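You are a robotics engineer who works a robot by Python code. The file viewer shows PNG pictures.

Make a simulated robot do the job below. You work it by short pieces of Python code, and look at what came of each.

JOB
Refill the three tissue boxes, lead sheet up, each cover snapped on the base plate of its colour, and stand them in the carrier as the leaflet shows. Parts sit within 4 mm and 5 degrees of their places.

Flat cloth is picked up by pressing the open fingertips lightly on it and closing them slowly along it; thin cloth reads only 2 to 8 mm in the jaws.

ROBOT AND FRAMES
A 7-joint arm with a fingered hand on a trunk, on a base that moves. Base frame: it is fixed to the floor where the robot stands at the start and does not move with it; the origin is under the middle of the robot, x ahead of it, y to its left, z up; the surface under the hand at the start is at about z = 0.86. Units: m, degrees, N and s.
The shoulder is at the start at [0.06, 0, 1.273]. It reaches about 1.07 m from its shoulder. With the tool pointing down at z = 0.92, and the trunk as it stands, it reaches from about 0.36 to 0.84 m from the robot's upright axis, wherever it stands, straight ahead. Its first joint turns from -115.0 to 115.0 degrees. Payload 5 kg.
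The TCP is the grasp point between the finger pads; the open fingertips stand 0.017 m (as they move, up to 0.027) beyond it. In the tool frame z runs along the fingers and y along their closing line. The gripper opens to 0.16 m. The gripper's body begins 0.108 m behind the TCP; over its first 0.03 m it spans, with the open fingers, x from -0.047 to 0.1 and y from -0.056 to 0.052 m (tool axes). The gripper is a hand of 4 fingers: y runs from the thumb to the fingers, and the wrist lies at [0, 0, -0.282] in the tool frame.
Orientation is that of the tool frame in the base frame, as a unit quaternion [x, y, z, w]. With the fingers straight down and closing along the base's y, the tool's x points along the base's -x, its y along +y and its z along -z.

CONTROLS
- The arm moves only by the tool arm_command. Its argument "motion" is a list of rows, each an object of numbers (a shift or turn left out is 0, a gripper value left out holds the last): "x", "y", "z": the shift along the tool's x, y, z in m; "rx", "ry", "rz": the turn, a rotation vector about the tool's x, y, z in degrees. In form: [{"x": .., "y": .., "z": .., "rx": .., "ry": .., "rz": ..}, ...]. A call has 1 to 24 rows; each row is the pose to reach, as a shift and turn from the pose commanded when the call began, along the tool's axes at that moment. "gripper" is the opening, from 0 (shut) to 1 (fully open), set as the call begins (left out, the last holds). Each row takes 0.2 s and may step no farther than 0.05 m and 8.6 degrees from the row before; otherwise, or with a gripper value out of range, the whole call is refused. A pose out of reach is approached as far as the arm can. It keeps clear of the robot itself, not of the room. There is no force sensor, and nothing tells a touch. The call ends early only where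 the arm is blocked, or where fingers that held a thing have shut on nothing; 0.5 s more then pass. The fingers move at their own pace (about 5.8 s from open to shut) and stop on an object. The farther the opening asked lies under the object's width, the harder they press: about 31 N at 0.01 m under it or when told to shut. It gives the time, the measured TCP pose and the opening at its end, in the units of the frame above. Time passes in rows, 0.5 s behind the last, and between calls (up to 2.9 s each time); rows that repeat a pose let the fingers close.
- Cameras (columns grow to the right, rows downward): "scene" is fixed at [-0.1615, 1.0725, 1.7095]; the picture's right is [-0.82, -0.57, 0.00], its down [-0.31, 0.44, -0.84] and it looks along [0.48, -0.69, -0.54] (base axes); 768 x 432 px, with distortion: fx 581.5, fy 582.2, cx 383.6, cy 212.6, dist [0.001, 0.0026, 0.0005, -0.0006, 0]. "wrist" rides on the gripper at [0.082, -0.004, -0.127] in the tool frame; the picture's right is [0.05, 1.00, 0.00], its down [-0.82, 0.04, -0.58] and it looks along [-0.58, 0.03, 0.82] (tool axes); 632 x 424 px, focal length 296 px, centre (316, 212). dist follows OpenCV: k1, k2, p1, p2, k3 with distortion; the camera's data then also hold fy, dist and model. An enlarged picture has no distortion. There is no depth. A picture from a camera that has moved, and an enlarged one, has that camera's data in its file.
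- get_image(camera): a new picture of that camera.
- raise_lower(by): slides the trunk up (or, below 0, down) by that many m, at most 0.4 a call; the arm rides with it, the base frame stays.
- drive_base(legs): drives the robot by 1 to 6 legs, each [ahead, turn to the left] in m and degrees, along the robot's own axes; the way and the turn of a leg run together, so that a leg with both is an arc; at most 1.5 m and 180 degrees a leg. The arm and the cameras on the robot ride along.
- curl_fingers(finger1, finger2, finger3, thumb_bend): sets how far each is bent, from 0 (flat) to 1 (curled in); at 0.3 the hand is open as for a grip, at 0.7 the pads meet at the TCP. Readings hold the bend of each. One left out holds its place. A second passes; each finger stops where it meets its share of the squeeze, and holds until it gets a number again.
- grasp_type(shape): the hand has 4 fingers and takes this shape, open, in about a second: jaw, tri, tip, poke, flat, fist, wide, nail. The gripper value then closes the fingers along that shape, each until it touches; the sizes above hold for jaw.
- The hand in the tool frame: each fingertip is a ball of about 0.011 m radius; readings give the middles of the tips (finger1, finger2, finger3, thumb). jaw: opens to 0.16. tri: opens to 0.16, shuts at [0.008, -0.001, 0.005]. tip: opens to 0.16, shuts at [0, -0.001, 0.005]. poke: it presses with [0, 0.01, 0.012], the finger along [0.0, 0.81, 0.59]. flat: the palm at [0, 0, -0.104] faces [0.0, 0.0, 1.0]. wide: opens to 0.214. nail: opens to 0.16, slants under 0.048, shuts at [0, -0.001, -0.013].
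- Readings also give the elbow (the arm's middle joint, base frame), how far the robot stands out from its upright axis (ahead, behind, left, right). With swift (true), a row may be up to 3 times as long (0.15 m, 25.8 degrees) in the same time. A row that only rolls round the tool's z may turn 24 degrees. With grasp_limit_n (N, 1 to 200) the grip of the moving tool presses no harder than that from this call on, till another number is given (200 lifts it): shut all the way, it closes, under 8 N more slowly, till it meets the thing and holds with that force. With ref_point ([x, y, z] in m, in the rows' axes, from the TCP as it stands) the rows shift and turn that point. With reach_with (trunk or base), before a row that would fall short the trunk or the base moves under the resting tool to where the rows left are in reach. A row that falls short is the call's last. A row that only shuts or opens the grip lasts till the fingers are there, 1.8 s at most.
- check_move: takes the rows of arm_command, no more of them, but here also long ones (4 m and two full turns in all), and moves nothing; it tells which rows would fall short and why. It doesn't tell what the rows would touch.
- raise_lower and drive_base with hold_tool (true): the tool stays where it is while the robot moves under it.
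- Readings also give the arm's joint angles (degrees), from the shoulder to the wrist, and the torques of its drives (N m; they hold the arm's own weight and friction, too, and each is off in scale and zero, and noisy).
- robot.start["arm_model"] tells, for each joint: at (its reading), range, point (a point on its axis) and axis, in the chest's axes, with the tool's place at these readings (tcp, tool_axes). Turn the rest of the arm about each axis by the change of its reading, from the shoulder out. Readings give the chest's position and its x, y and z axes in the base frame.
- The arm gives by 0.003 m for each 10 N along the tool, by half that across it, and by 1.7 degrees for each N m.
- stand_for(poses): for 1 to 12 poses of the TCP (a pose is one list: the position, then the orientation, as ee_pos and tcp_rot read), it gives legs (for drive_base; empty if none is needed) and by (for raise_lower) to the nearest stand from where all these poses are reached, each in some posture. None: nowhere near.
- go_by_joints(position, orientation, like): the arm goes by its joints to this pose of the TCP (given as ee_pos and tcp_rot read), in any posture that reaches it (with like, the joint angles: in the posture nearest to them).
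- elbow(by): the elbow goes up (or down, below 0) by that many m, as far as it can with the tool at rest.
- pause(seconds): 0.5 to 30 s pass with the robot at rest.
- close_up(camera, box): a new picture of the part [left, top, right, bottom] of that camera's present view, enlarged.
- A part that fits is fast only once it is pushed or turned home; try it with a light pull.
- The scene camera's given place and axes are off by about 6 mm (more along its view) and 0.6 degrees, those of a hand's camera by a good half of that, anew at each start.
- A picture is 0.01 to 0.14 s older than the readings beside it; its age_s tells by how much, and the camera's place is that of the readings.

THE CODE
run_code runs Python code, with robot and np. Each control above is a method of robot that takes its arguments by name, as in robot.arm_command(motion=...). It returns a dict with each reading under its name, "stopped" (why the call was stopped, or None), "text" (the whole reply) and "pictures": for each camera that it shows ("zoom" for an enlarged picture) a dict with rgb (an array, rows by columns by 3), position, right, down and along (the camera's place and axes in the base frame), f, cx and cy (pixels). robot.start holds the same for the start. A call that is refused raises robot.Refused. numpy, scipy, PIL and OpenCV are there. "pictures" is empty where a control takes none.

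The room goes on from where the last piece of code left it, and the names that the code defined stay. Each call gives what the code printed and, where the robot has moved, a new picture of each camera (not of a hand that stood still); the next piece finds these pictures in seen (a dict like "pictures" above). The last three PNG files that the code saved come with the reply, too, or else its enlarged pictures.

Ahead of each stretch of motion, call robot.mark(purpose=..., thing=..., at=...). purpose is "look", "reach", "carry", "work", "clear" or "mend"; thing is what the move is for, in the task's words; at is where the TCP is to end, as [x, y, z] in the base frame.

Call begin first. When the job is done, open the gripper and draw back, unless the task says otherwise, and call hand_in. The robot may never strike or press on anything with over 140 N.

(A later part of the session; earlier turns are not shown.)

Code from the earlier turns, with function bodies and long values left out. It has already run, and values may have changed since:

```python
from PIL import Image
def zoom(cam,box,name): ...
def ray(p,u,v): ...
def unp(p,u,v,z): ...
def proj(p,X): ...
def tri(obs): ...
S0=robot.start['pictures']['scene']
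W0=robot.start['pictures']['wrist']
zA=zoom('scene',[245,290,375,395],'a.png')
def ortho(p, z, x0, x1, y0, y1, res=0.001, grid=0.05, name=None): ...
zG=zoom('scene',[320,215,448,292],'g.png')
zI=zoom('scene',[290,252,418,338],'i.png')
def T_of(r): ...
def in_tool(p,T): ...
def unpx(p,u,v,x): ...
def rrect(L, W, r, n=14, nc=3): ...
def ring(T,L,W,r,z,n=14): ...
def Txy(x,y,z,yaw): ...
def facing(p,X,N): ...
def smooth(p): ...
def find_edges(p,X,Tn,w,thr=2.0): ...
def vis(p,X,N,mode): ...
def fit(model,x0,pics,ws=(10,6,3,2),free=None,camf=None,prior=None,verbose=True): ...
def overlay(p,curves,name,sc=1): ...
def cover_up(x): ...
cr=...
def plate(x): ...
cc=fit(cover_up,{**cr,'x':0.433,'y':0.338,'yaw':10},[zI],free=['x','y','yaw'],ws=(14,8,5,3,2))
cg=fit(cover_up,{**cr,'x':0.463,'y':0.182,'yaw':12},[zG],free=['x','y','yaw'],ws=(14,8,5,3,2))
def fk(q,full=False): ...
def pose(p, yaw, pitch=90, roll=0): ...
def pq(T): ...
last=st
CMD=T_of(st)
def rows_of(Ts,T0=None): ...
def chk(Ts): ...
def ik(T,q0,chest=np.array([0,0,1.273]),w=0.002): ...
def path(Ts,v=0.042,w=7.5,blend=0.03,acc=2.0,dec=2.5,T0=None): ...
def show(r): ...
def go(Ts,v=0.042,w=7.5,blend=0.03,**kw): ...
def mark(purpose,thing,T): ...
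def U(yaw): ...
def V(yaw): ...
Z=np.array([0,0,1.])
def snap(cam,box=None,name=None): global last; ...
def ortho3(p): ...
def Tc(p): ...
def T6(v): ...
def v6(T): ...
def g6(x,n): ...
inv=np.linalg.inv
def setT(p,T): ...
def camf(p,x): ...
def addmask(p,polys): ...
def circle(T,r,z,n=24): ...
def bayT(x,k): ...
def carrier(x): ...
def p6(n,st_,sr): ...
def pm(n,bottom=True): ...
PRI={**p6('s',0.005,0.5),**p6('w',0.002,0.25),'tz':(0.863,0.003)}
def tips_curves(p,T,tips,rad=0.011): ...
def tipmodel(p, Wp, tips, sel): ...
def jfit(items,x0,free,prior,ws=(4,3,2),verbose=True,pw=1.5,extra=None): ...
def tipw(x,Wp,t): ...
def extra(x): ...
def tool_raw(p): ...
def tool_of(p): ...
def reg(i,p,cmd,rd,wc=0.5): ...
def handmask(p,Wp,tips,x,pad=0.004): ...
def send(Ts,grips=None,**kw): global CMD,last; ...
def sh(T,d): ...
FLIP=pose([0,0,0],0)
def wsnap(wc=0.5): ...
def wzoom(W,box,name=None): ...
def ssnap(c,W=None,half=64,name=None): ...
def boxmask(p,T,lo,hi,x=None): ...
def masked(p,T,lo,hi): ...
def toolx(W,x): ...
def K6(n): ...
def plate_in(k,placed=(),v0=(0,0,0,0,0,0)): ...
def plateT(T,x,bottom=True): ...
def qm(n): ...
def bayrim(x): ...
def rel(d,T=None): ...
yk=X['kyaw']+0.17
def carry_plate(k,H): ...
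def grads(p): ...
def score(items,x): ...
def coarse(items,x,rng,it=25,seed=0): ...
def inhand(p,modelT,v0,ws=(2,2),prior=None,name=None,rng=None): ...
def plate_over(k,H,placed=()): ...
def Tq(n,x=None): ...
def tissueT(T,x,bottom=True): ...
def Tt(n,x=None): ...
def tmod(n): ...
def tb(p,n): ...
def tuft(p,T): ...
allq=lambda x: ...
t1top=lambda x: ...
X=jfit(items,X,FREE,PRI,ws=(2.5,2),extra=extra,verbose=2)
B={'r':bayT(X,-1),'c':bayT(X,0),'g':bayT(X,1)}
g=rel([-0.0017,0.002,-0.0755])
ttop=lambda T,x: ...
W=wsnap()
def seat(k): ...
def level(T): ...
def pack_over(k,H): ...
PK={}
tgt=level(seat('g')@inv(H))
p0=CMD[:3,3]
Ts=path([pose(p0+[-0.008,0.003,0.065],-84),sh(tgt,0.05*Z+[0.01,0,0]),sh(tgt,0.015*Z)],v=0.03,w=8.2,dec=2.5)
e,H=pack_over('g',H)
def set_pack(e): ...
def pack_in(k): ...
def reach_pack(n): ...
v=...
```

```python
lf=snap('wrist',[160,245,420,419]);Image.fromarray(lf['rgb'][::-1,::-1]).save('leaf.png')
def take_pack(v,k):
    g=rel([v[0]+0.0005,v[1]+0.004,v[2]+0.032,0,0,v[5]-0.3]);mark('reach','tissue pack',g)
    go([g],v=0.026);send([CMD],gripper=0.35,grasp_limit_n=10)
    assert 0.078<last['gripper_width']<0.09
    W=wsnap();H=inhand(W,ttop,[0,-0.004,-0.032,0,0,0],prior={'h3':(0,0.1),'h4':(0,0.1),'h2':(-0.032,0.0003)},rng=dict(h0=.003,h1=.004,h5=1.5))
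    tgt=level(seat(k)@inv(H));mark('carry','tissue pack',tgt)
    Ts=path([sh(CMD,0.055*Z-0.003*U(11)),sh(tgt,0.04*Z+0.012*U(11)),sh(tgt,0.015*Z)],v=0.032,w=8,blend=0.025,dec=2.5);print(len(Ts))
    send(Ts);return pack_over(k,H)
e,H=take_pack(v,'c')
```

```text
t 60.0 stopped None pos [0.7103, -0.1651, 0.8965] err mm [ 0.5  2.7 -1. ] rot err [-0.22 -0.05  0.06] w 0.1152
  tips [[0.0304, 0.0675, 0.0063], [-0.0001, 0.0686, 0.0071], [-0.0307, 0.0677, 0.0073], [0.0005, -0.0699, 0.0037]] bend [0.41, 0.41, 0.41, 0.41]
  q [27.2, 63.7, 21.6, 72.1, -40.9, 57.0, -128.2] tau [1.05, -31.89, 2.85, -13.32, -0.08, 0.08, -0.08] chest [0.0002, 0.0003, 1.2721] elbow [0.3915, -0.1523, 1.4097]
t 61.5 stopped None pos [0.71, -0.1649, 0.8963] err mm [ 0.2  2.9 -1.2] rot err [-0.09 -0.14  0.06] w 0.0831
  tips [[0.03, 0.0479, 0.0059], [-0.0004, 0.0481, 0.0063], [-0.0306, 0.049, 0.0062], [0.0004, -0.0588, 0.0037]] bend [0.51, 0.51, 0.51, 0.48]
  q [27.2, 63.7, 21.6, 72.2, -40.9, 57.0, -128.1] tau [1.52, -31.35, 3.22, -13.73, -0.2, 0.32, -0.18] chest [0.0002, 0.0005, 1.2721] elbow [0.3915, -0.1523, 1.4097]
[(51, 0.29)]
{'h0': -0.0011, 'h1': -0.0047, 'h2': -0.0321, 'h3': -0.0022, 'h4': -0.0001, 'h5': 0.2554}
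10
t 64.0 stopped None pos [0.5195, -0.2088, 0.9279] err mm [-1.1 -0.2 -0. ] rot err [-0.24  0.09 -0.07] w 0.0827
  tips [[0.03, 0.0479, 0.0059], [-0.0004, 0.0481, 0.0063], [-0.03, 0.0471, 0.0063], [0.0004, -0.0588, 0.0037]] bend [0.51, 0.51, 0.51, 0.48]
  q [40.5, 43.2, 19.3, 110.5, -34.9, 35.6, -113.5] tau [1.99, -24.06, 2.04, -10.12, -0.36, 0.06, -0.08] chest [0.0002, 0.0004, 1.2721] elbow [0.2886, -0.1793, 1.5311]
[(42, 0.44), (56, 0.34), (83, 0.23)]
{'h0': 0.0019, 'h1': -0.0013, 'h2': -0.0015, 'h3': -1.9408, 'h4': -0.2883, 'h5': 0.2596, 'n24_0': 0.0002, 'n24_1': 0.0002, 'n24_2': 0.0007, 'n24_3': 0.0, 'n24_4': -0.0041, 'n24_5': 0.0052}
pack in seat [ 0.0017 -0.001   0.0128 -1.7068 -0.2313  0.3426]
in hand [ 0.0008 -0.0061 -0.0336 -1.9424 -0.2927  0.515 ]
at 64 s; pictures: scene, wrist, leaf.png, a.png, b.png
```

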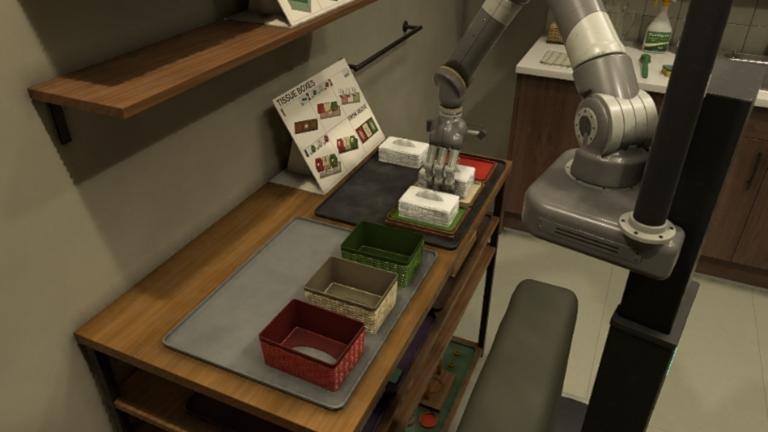

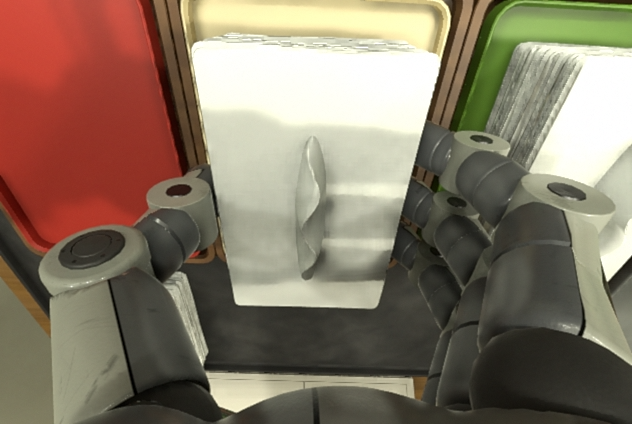

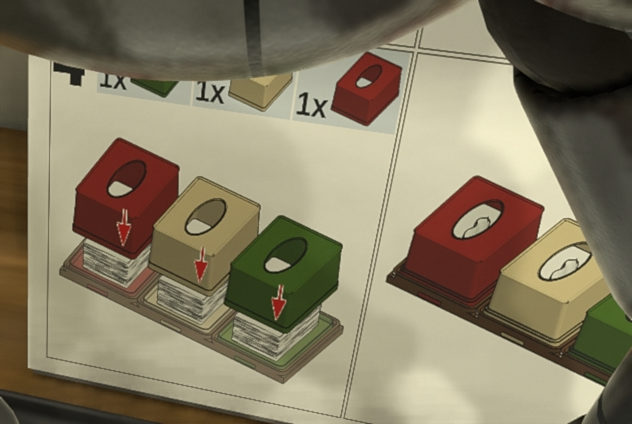

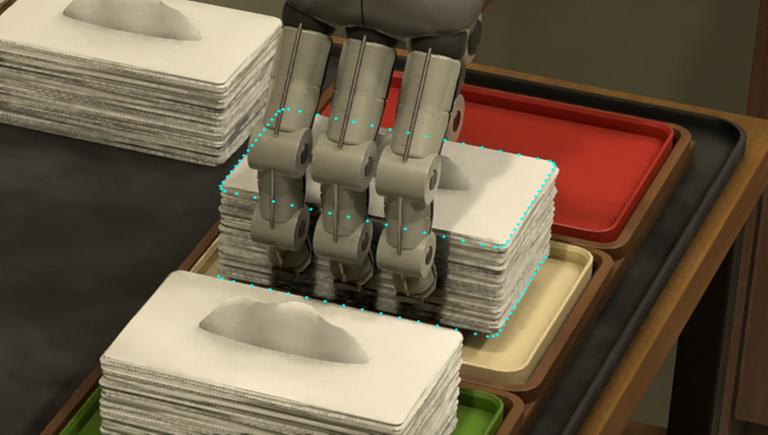

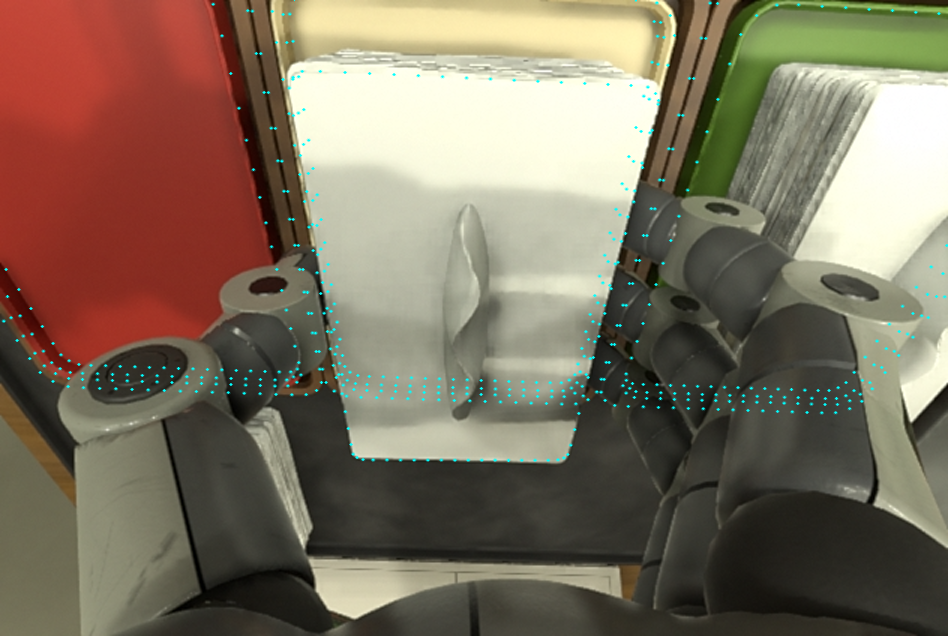

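```python
def pack_over(k,H):
    W=wsnap();s=ssnap(B[k][:3,3]+0.04*Z,W);s=tuft(s,tool_of(W)@H)
    m=lambda x:tissueT(toolx(W,x)@H@T6(g6(x,'h')),x)
    mt=lambda x:ttop(toolx(W,x)@H@T6(g6(x,'h')),x)
    Wm=masked(W,tool_of(W)@H,[-.072,-.047,-.002],[.072,.047,.05])
    for j in PK:boxmask(Wm,PK[j],[-.072,-.047,-.002],[.072,.047,.05]);boxmask(s,PK[j],[-.072,-.047,-.002],[.072,.047,.051])
    n=K6('n%d_'%W['id'])
    x=coarse([(Wm,allq)],X,dict(zip(n[:3],[.0025]*3)),it=15)
    x=jfit([(W,mt),(s,m),(Wm,allq)],x,K6('h')+n,{**PRI,'h3':(0,.5),'h4':(0,.7)},ws=(5,3,2),verbose=2)
    overlay(camf(s,x),m(x),'a.png');overlay(camf(W,x),mt(x)+allq(x),'b.png',1.5)
    Tp=toolx(W,x)@H@T6(g6(x,'h'));e=v6(inv(seat(k))@Tp);print('pack in seat',e);print('in hand',v6(FLIP@H@T6(g6(x,'h'))))
    return e,H@T6(g6(x,'h'))
e,H=pack_over('c',inv(FLIP)@T6(np.array([-0.0011,-0.0047,-0.0321,0,0,0.25])))
```

```text
[(53, 0.42), (39, 0.42), (82, 0.26)]
{'h0': 0.0005, 'h1': -0.0008, 'h2': -0.0003, 'h3': -0.0547, 'h4': -0.4556, 'h5': 0.3417, 'n25_0': 0.0001, 'n25_1': 0.0002, 'n25_2': 0.0008, 'n25_3': -0.0021, 'n25_4': -0.0046, 'n25_5': 0.002}
pack in seat [ 0.0005 -0.0005  0.014   0.1838 -0.3978  0.4211]
in hand [-0.0006 -0.0055 -0.0324 -0.0537 -0.4557  0.5917]
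at 64 s; pictures: a.png, b.png
```

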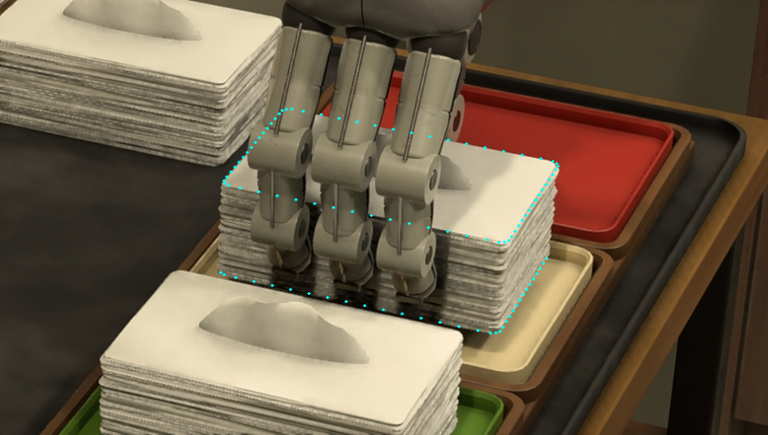

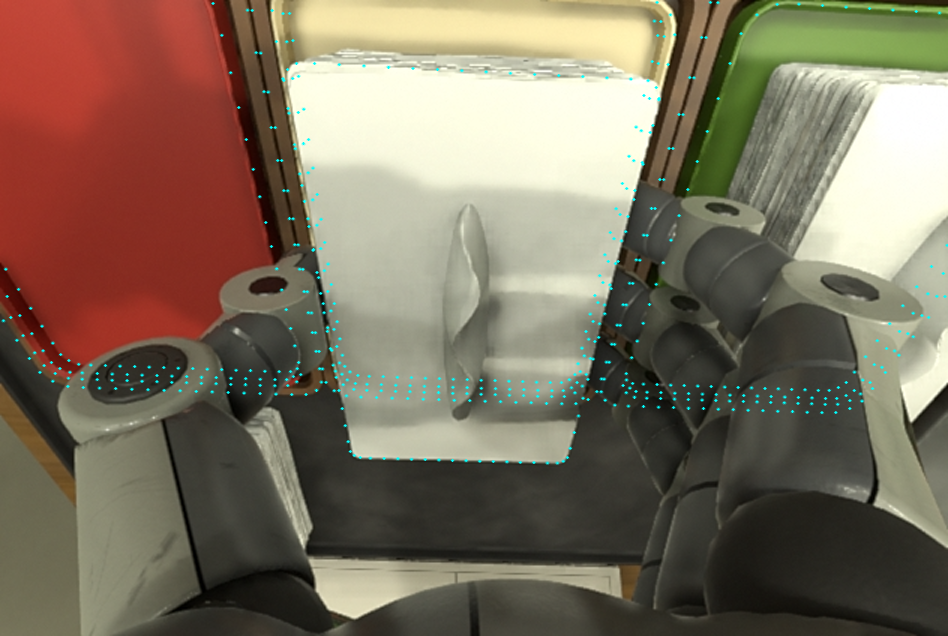

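```python
set_pack(e);pack_in('c')
if np.linalg.norm(v6(inv(B['c'])@PK['c'])[:2])<0.0025:v=reach_pack(3)
```

```text
t 64.9 stopped None pos [0.5197, -0.2086, 0.9136] err mm [-0.3 -0.3  0.1] rot err [-0.35  0.08  0.05] w 0.0827
  tips [[0.03, 0.0479, 0.0059], [-0.0004, 0.0481, 0.0063], [-0.03, 0.0471, 0.0063], [0.0004, -0.0588, 0.0037]] bend [0.51, 0.51, 0.51, 0.48]
  q [39.6, 44.8, 18.3, 110.1, -35.1, 34.1, -112.0] tau [2.97, -23.79, 2.55, -10.21, -0.31, 0.13, -0.12] chest [-0.0001, 0.0005, 1.2722] elbow [0.2985, -0.1779, 1.5233]
t 66.4 stopped None pos [0.5197, -0.2088, 0.9131] err mm [-0.3 -0.5 -0.4] rot err [-0.35  0.08  0.05] w 0.111
  tips [[0.0294, 0.0677, 0.0062], [-0.0001, 0.0684, 0.0067], [-0.0303, 0.0673, 0.0057], [-0.0001, -0.0695, 0.0042]] bend [0.42, 0.41, 0.42, 0.43]
  q [39.6, 44.8, 18.3, 110.1, -35.1, 34.0, -112.0] tau [1.79, -25.56, 2.35, -9.35, -0.28, 0.29, -0.08] chest [0.0001, 0.0004, 1.2721] elbow [0.2985, -0.1779, 1.5233]
[(60, 0.46), (37, 0.71), (93, 0.29)]
{'h0': -0.0009, 'h1': 0.0012, 'h2': 0.0008, 'h5': -0.4746, 'n26_0': 0.0007, 'n26_1': 0.0005, 'n26_2': 0.0005, 'n26_3': -0.007, 'n26_4': -0.0033, 'n26_5': -0.0025}
pack vs bay [-0.0003  0.0005  0.0033  0.      0.     -0.4798] vs plate [-0.0015  0.0018  0.0033  0.      0.     -0.4746]
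10
t 69.0 stopped None pos [0.7411, -0.3266, 0.9664] err mm [-0.9  1.6  0.4] rot err [-0.25  0.21 -0.27] w 0.111
  tips [[0.0294, 0.0677, 0.0062], [-0.0001, 0.0684, 0.0067], [-0.0303, 0.0682, 0.006], [-0.0001, -0.0695, 0.0042]] bend [0.41, 0.41, 0.42, 0.43]
  q [32.2, 71.6, 18.2, 42.1, -41.5, 81.0, -143.2] tau [2.04, -34.92, 2.31, -15.66, -0.13, 0.2, -0.24] chest [0.0001, 0.0004, 1.2721] elbow [0.386, -0.194, 1.3574]
predicted [ 0.0007 -0.004  -0.1019 -0.2101 -0.1948 -0.262 ]
[(63, 0.39)]
{'h0': 0.002, 'h1': -0.0044, 'h2': -0.1014, 'h3': -0.21, 'h4': -0.1981, 'h5': -0.0401}
at 69 s; pictures: scene, wrist, a.png, b.png, c.png
```

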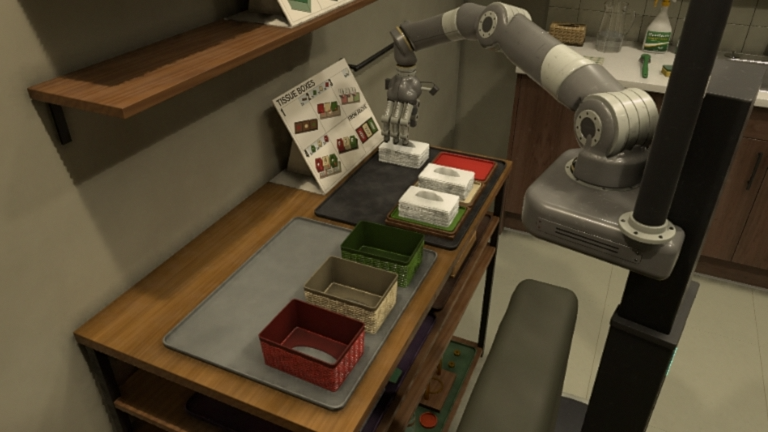

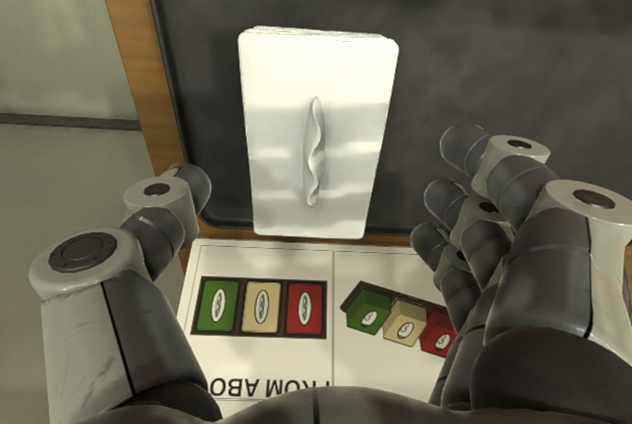

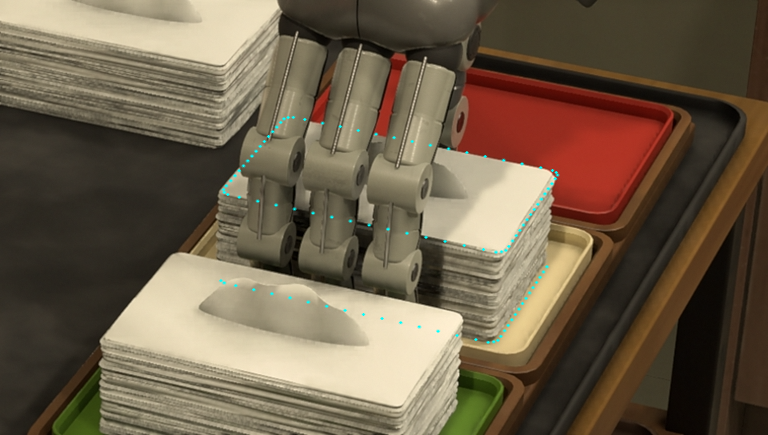

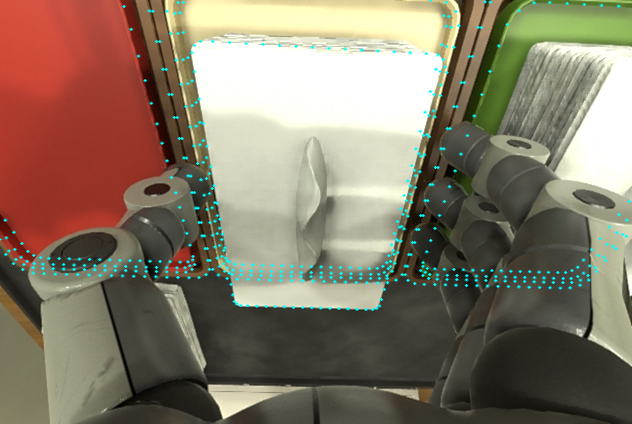

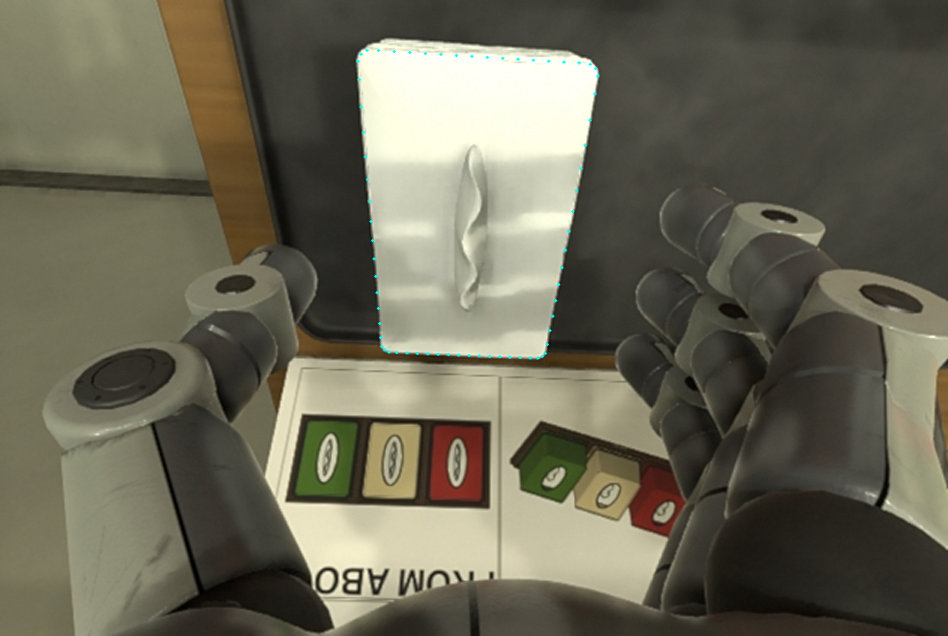

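```python
lf=snap('wrist',[180,255,340,362]);Image.fromarray(lf['rgb'][::-1,::-1]).save('leaf.png')
e,H=take_pack(v,'r')
```

```text
t 70.4 stopped None pos [0.7428, -0.3261, 0.8967] err mm [-1.7  2.1  0.1] rot err [-0.23 -0.02 -0.15] w 0.111
  tips [[0.0294, 0.0677, 0.0062], [-0.0001, 0.0684, 0.0067], [-0.0303, 0.0682, 0.006], [-0.0001, -0.0695, 0.0042]] bend [0.41, 0.41, 0.42, 0.43]
  q [31.5, 78.8, 17.8, 37.9, -40.8, 77.0, -141.6] tau [2.04, -35.53, 2.06, -15.01, -0.25, 0.18, -0.07] chest [-0.0, 0.0005, 1.2721] elbow [0.3962, -0.1942, 1.3127]
t 71.9 stopped None pos [0.7429, -0.3261, 0.8964] err mm [-1.6  2.1 -0.2] rot err [-0.23 -0.02 -0.15] w 0.082
  tips [[0.0306, 0.0459, 0.0051], [-0.0005, 0.0463, 0.007], [-0.0299, 0.0465, 0.0071], [-0.0003, -0.0601, 0.0035]] bend [0.52, 0.52, 0.52, 0.47]
  q [31.5, 78.9, 17.9, 37.8, -40.8, 77.1, -141.6] tau [2.51, -34.97, 2.11, -17.07, -0.19, 0.3, -0.16] chest [0.0001, 0.0004, 1.2721] elbow [0.3959, -0.1907, 1.308]
[(49, 0.54)]
{'h0': -0.0009, 'h1': -0.0069, 'h2': -0.0319, 'h3': -0.0046, 'h4': -0.0219, 'h5': 0.5203}
11
t 74.6 stopped None pos [0.5474, -0.3475, 0.9291] err mm [0.1 2.1 1.3] rot err [-0.23 -0.02  0.14] w 0.0819
  tips [[0.0306, 0.0459, 0.0051], [0.0004, 0.0462, 0.0067], [-0.0299, 0.0465, 0.0071], [-0.0003, -0.0601, 0.0035]] bend [0.52, 0.52, 0.52, 0.47]
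  q [49.3, 51.7, 19.0, 91.2, -35.1, 47.9, -132.6] tau [1.78, -29.67, 2.73, -13.63, -0.34, 0.33, -0.21] chest [0.0001, 0.0003, 1.2721] elbow [0.2816, -0.2402, 1.4811]
[(54, 0.48), (44, 0.44), (25, 0.3)]
{'h0': 0.0004, 'h1': -0.0002, 'h2': 0.0002, 'h3': -0.3681, 'h4': -0.4797, 'h5': 0.0841, 'n29_0': 0.0006, 'n29_1': 0.0009, 'n29_2': 0.0001, 'n29_3': -0.0041, 'n29_4': 0.0053, 'n29_5': 0.002}
pack in seat [-0.      0.0014  0.0155 -0.1891 -0.525  -0.1719]
in hand [-0.0006 -0.0072 -0.0317 -0.3706 -0.5032  0.6044]
at 75 s; pictures: scene, wrist, leaf.png, a.png, b.png
```

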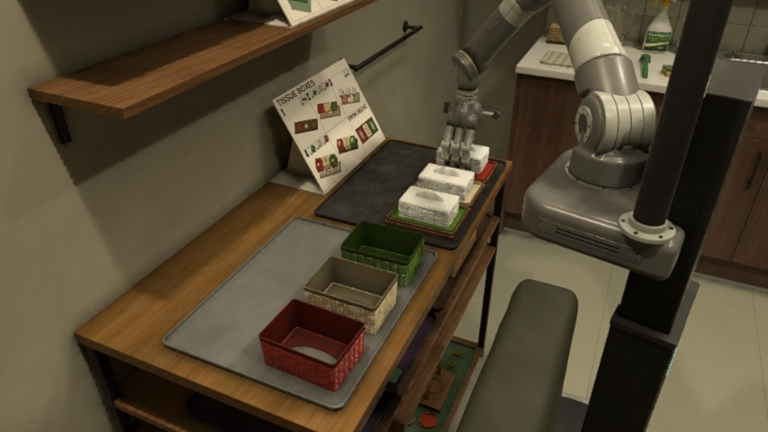

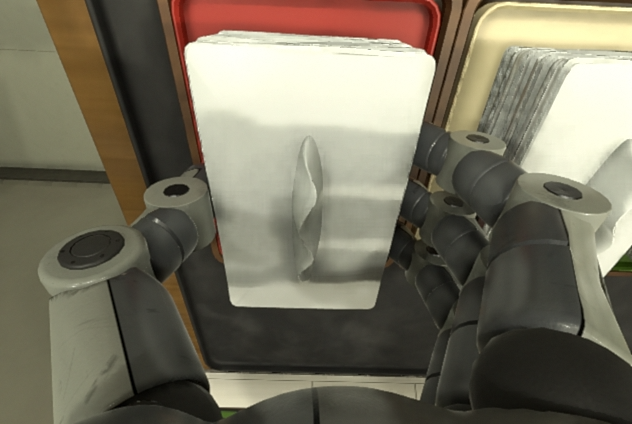

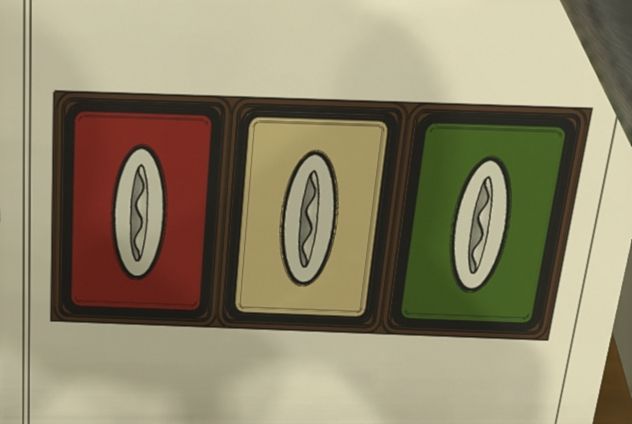

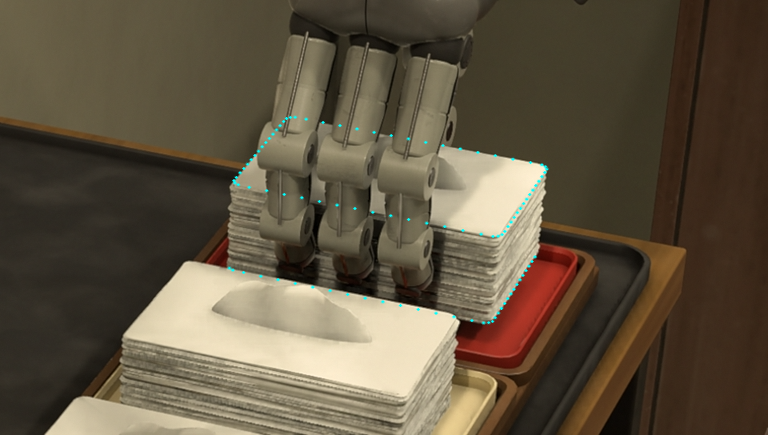

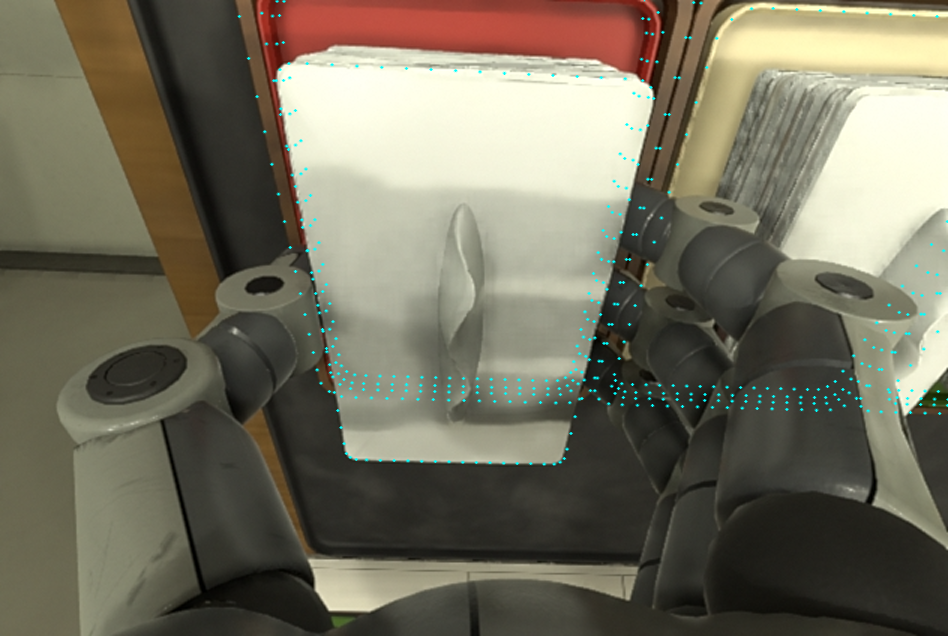

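```python
e[1]+=0.001
set_pack(e);pack_in('r')
```

```text
t 75.4 stopped None pos [0.5478, -0.3512, 0.9135] err mm [0.  0.6 1.8] rot err [-0.47  0.07  0.27] w 0.0819
  tips [[0.0306, 0.0459, 0.0051], [0.0004, 0.0462, 0.0067], [-0.0303, 0.0466, 0.006], [-0.0002, -0.0616, 0.0036]] bend [0.52, 0.52, 0.52, 0.47]
  q [49.1, 53.7, 18.6, 90.1, -35.3, 46.9, -132.4] tau [2.25, -27.28, 3.06, -11.96, -0.28, 0.23, -0.15] chest [-0.0002, 0.0005, 1.2722] elbow [0.2878, -0.2459, 1.4726]
t 76.9 stopped None pos [0.548, -0.3503, 0.9111] err mm [ 0.2  1.5 -0.6] rot err [-0.23 -0.02  0.39] w 0.115
  tips [[0.0304, 0.0677, 0.0068], [0.0003, 0.0682, 0.0068], [-0.0298, 0.0677, 0.0071], [-0.0001, -0.0699, 0.0041]] bend [0.41, 0.41, 0.41, 0.41]
  q [49.1, 53.7, 18.5, 90.2, -35.3, 46.7, -132.2] tau [1.59, -29.51, 2.98, -12.07, -0.13, 0.29, -0.2] chest [0.0001, 0.0004, 1.2721] elbow [0.2876, -0.2396, 1.471]
[(55, 0.5), (42, 0.46), (47, 0.23)]
{'h0': 0.0001, 'h1': -0.0018, 'h2': 0.0001, 'h5': -0.3396, 'n30_0': 0.0003, 'n30_1': 0.0002, 'n30_2': 0.0004, 'n30_3': 0.0001, 'n30_4': 0.0094, 'n30_5': 0.0043}
pack vs bay [ 0.0003 -0.0019  0.0026  0.      0.     -0.3326] vs plate [-0.     -0.0017  0.0026  0.      0.     -0.3396]
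at 77 s; pictures: scene, wrist, a.png, b.png
```

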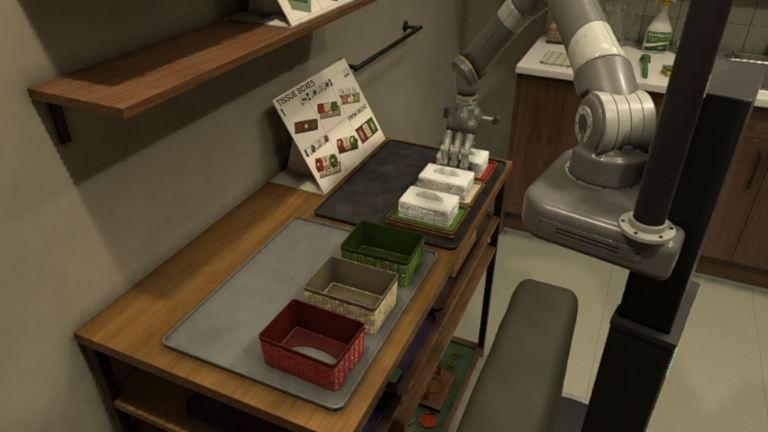

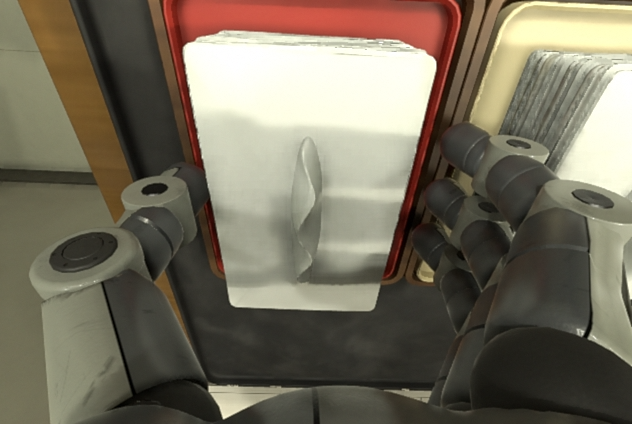

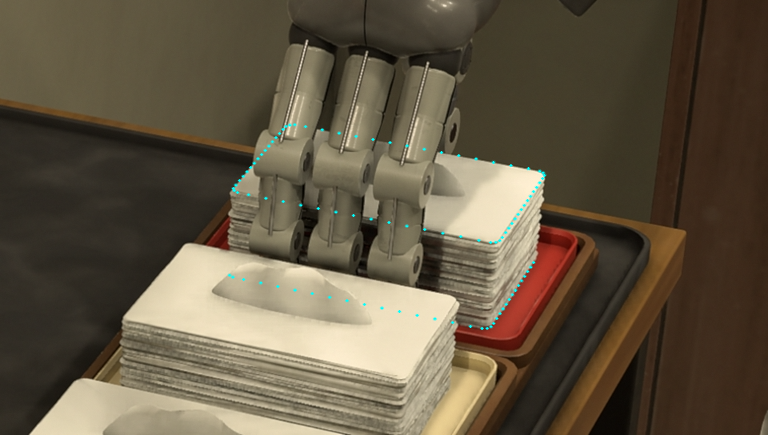

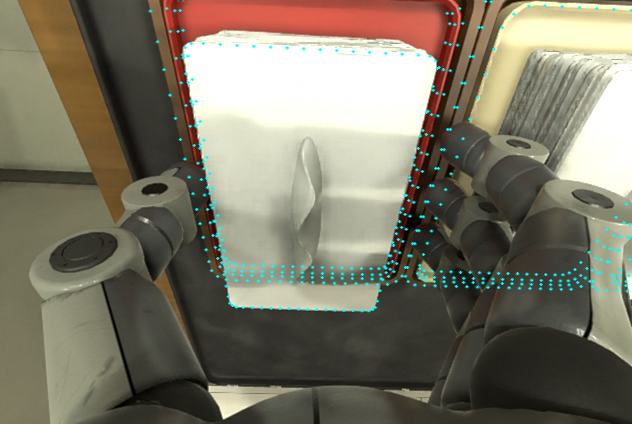

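```python
def uvz(P,y=10.):P=np.array(P);return np.array([P@U(y),P@V(y),P[2]])
q=camf(W0,X)
print('floor/wall line',[uvz(unp(q,*uv,0)) for uv in[(32,212),(170,198),(252,190)]])
q=camf(S0,X)
print('table',[uvz(unp(q,*uv,0.86)) for uv in[(75,332),(270,183),(355,431)]])
for z in(1.3,1.325,1.35,1.375):print(z,[uvz(unp(q,*uv,z)) for uv in[(28,89),(124,108),(352,3)]])
print('tray',[uvz(unp(q,*uv,0.87)) for uv in[(158,342),(295,216),(440,251),(340,411)]])
W=wsnap();Wq=in_tool(camf(W,X),tool_of(W))
for uv in[(78,248),(155,189)]:print('thumb',unpx(Wq,*uv,0.016))
for uv in[(594,199),(520,144)]:print('f1',unpx(Wq,*uv,0.044))
# cover frame: origin at rim centre, z from the rim to the closed top
def cdim(x,z):
    f=np.clip((z-x['cb'])/(x['cH']-x['cb']),0,1);return x['cL']-2*x['ctp']*f,x['cW']-2*x['ctp']*f
def Tcov(n,x=None):
    x=x or X;return Txy(x['c%sx'%n],x['c%sy'%n],x['tz']+x['cH'],x['c%syaw'%n])@T6(np.array([0,0,0,0,180,0]))
def cov_rim(T,x):
    return [(*ring(T,x['cL'],x['cW'],x['cr'],0),'all'),(*ring(T,x['cL']-2*x['ct'],x['cW']-2*x['ct'],x['cr']-x['ct'],0),'all')]
def cov_up(n):
    def m(x):
        T=Tcov(n,x);return cov_rim(T,x)+[(*ring(T,*cdim(x,x['cH']),x['cr'],x['cH']),'front'),(*ring(T,x['cL'],x['cW'],x['cr'],x['cb']),'front')]
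    return m
X.update(cL=0.165,cW=0.121,cr=0.0086,ct=0.003,cH=0.079,ctp=0.0075,cb=0.009)
for n,c_,zz in(('r',cr,zA),('c',cc,zI),('g',cg,zG)):
    c=unp(camf(zz,X),*proj(zz,[c_['x'],c_['y'],0.943])[0],0.9435);X.update({'c%sx'%n:c[0],'c%sy'%n:c[1],'c%syaw'%n:c_['yaw']+0.2})
CB=([-.085,-.063,-.002],[.085,.063,.081])
itc=[(zA,cov_up('r')),(masked(zI,Tcov('r'),*CB),cov_up('c')),(masked(zG,Tcov('c'),*CB),cov_up('g'))]
X=jfit(itc,X,['cL','cW','cr','ct','cH','ctp','cb']+['c%s%s'%(n,k) for n in'rcg' for k in('x','y','yaw')],{},ws=(4,3,2))
for n in 'rcg':print(n,uvz(Tcov(n)[:3,3]))
overlay(camf(zI,X),cov_up('c')(X),'a.png',2)
snap('scene',[20,60,180,150],'b.png');
```

```text
floor/wall line [array([ 0.9933, -2.031 ,  0.    ]), array([ 0.9957, -1.2974,  0.    ]), array([ 0.9988, -0.8858,  0.    ])]
table [array([0.9778, 0.5563, 0.86  ]), array([ 0.9758, -0.1438,  0.86  ]), array([0.3415, 0.5239, 0.86  ])]
1.3 [array([1.1413, 0.3807, 1.3   ]), array([0.8908, 0.3734, 1.3   ]), array([ 0.9113, -0.574 ,  1.3   ])]
1.325 [array([1.0729, 0.4241, 1.325 ]), array([0.8377, 0.4173, 1.325 ]), array([ 0.857 , -0.4723,  1.325 ])]
1.35 [array([1.0046, 0.4675, 1.35  ]), array([0.7847, 0.4611, 1.35  ]), array([ 0.8027, -0.3705,  1.35  ])]
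1.375 [array([0.9362, 0.5109, 1.375 ]), array([0.7316, 0.505 , 1.375 ]), array([ 0.7484, -0.2688,  1.375 ])]
tray [array([0.7924, 0.5121, 0.87  ]), array([ 0.7991, -0.0059,  0.87  ]), array([ 0.3894, -0.0214,  0.87  ]), array([0.3808, 0.505 , 0.87  ])]
thumb [ 0.016  -0.078  -0.0601]
thumb [ 0.016  -0.0703 -0.0234]
f1 [ 0.044   0.0695 -0.0626]
f1 [ 0.044   0.071  -0.0249]
[(190, 0.04), (179, 0.22), (184, 0.07)]
{'cL': 0.1654, 'cW': 0.1209, 'cr': 0.0086, 'ct': 0.0026, 'cH': 0.082, 'ctp': 0.0099, 'cb': 0.0092, 'crx': 0.4048, 'cry': 0.4949, 'cryaw': 8.8104, 'ccx': 0.4349, 'ccy': 0.3375, 'ccyaw': 10.8039, 'cgx': 0.4649, 'cgy': 0.1801, 'cgyaw': 12.8251}
r [0.4846 0.4171 0.9465]
c [0.4869 0.2568 0.9465]
g [0.4891 0.0966 0.9465]
at 77 s; pictures: a.png, b.png
```

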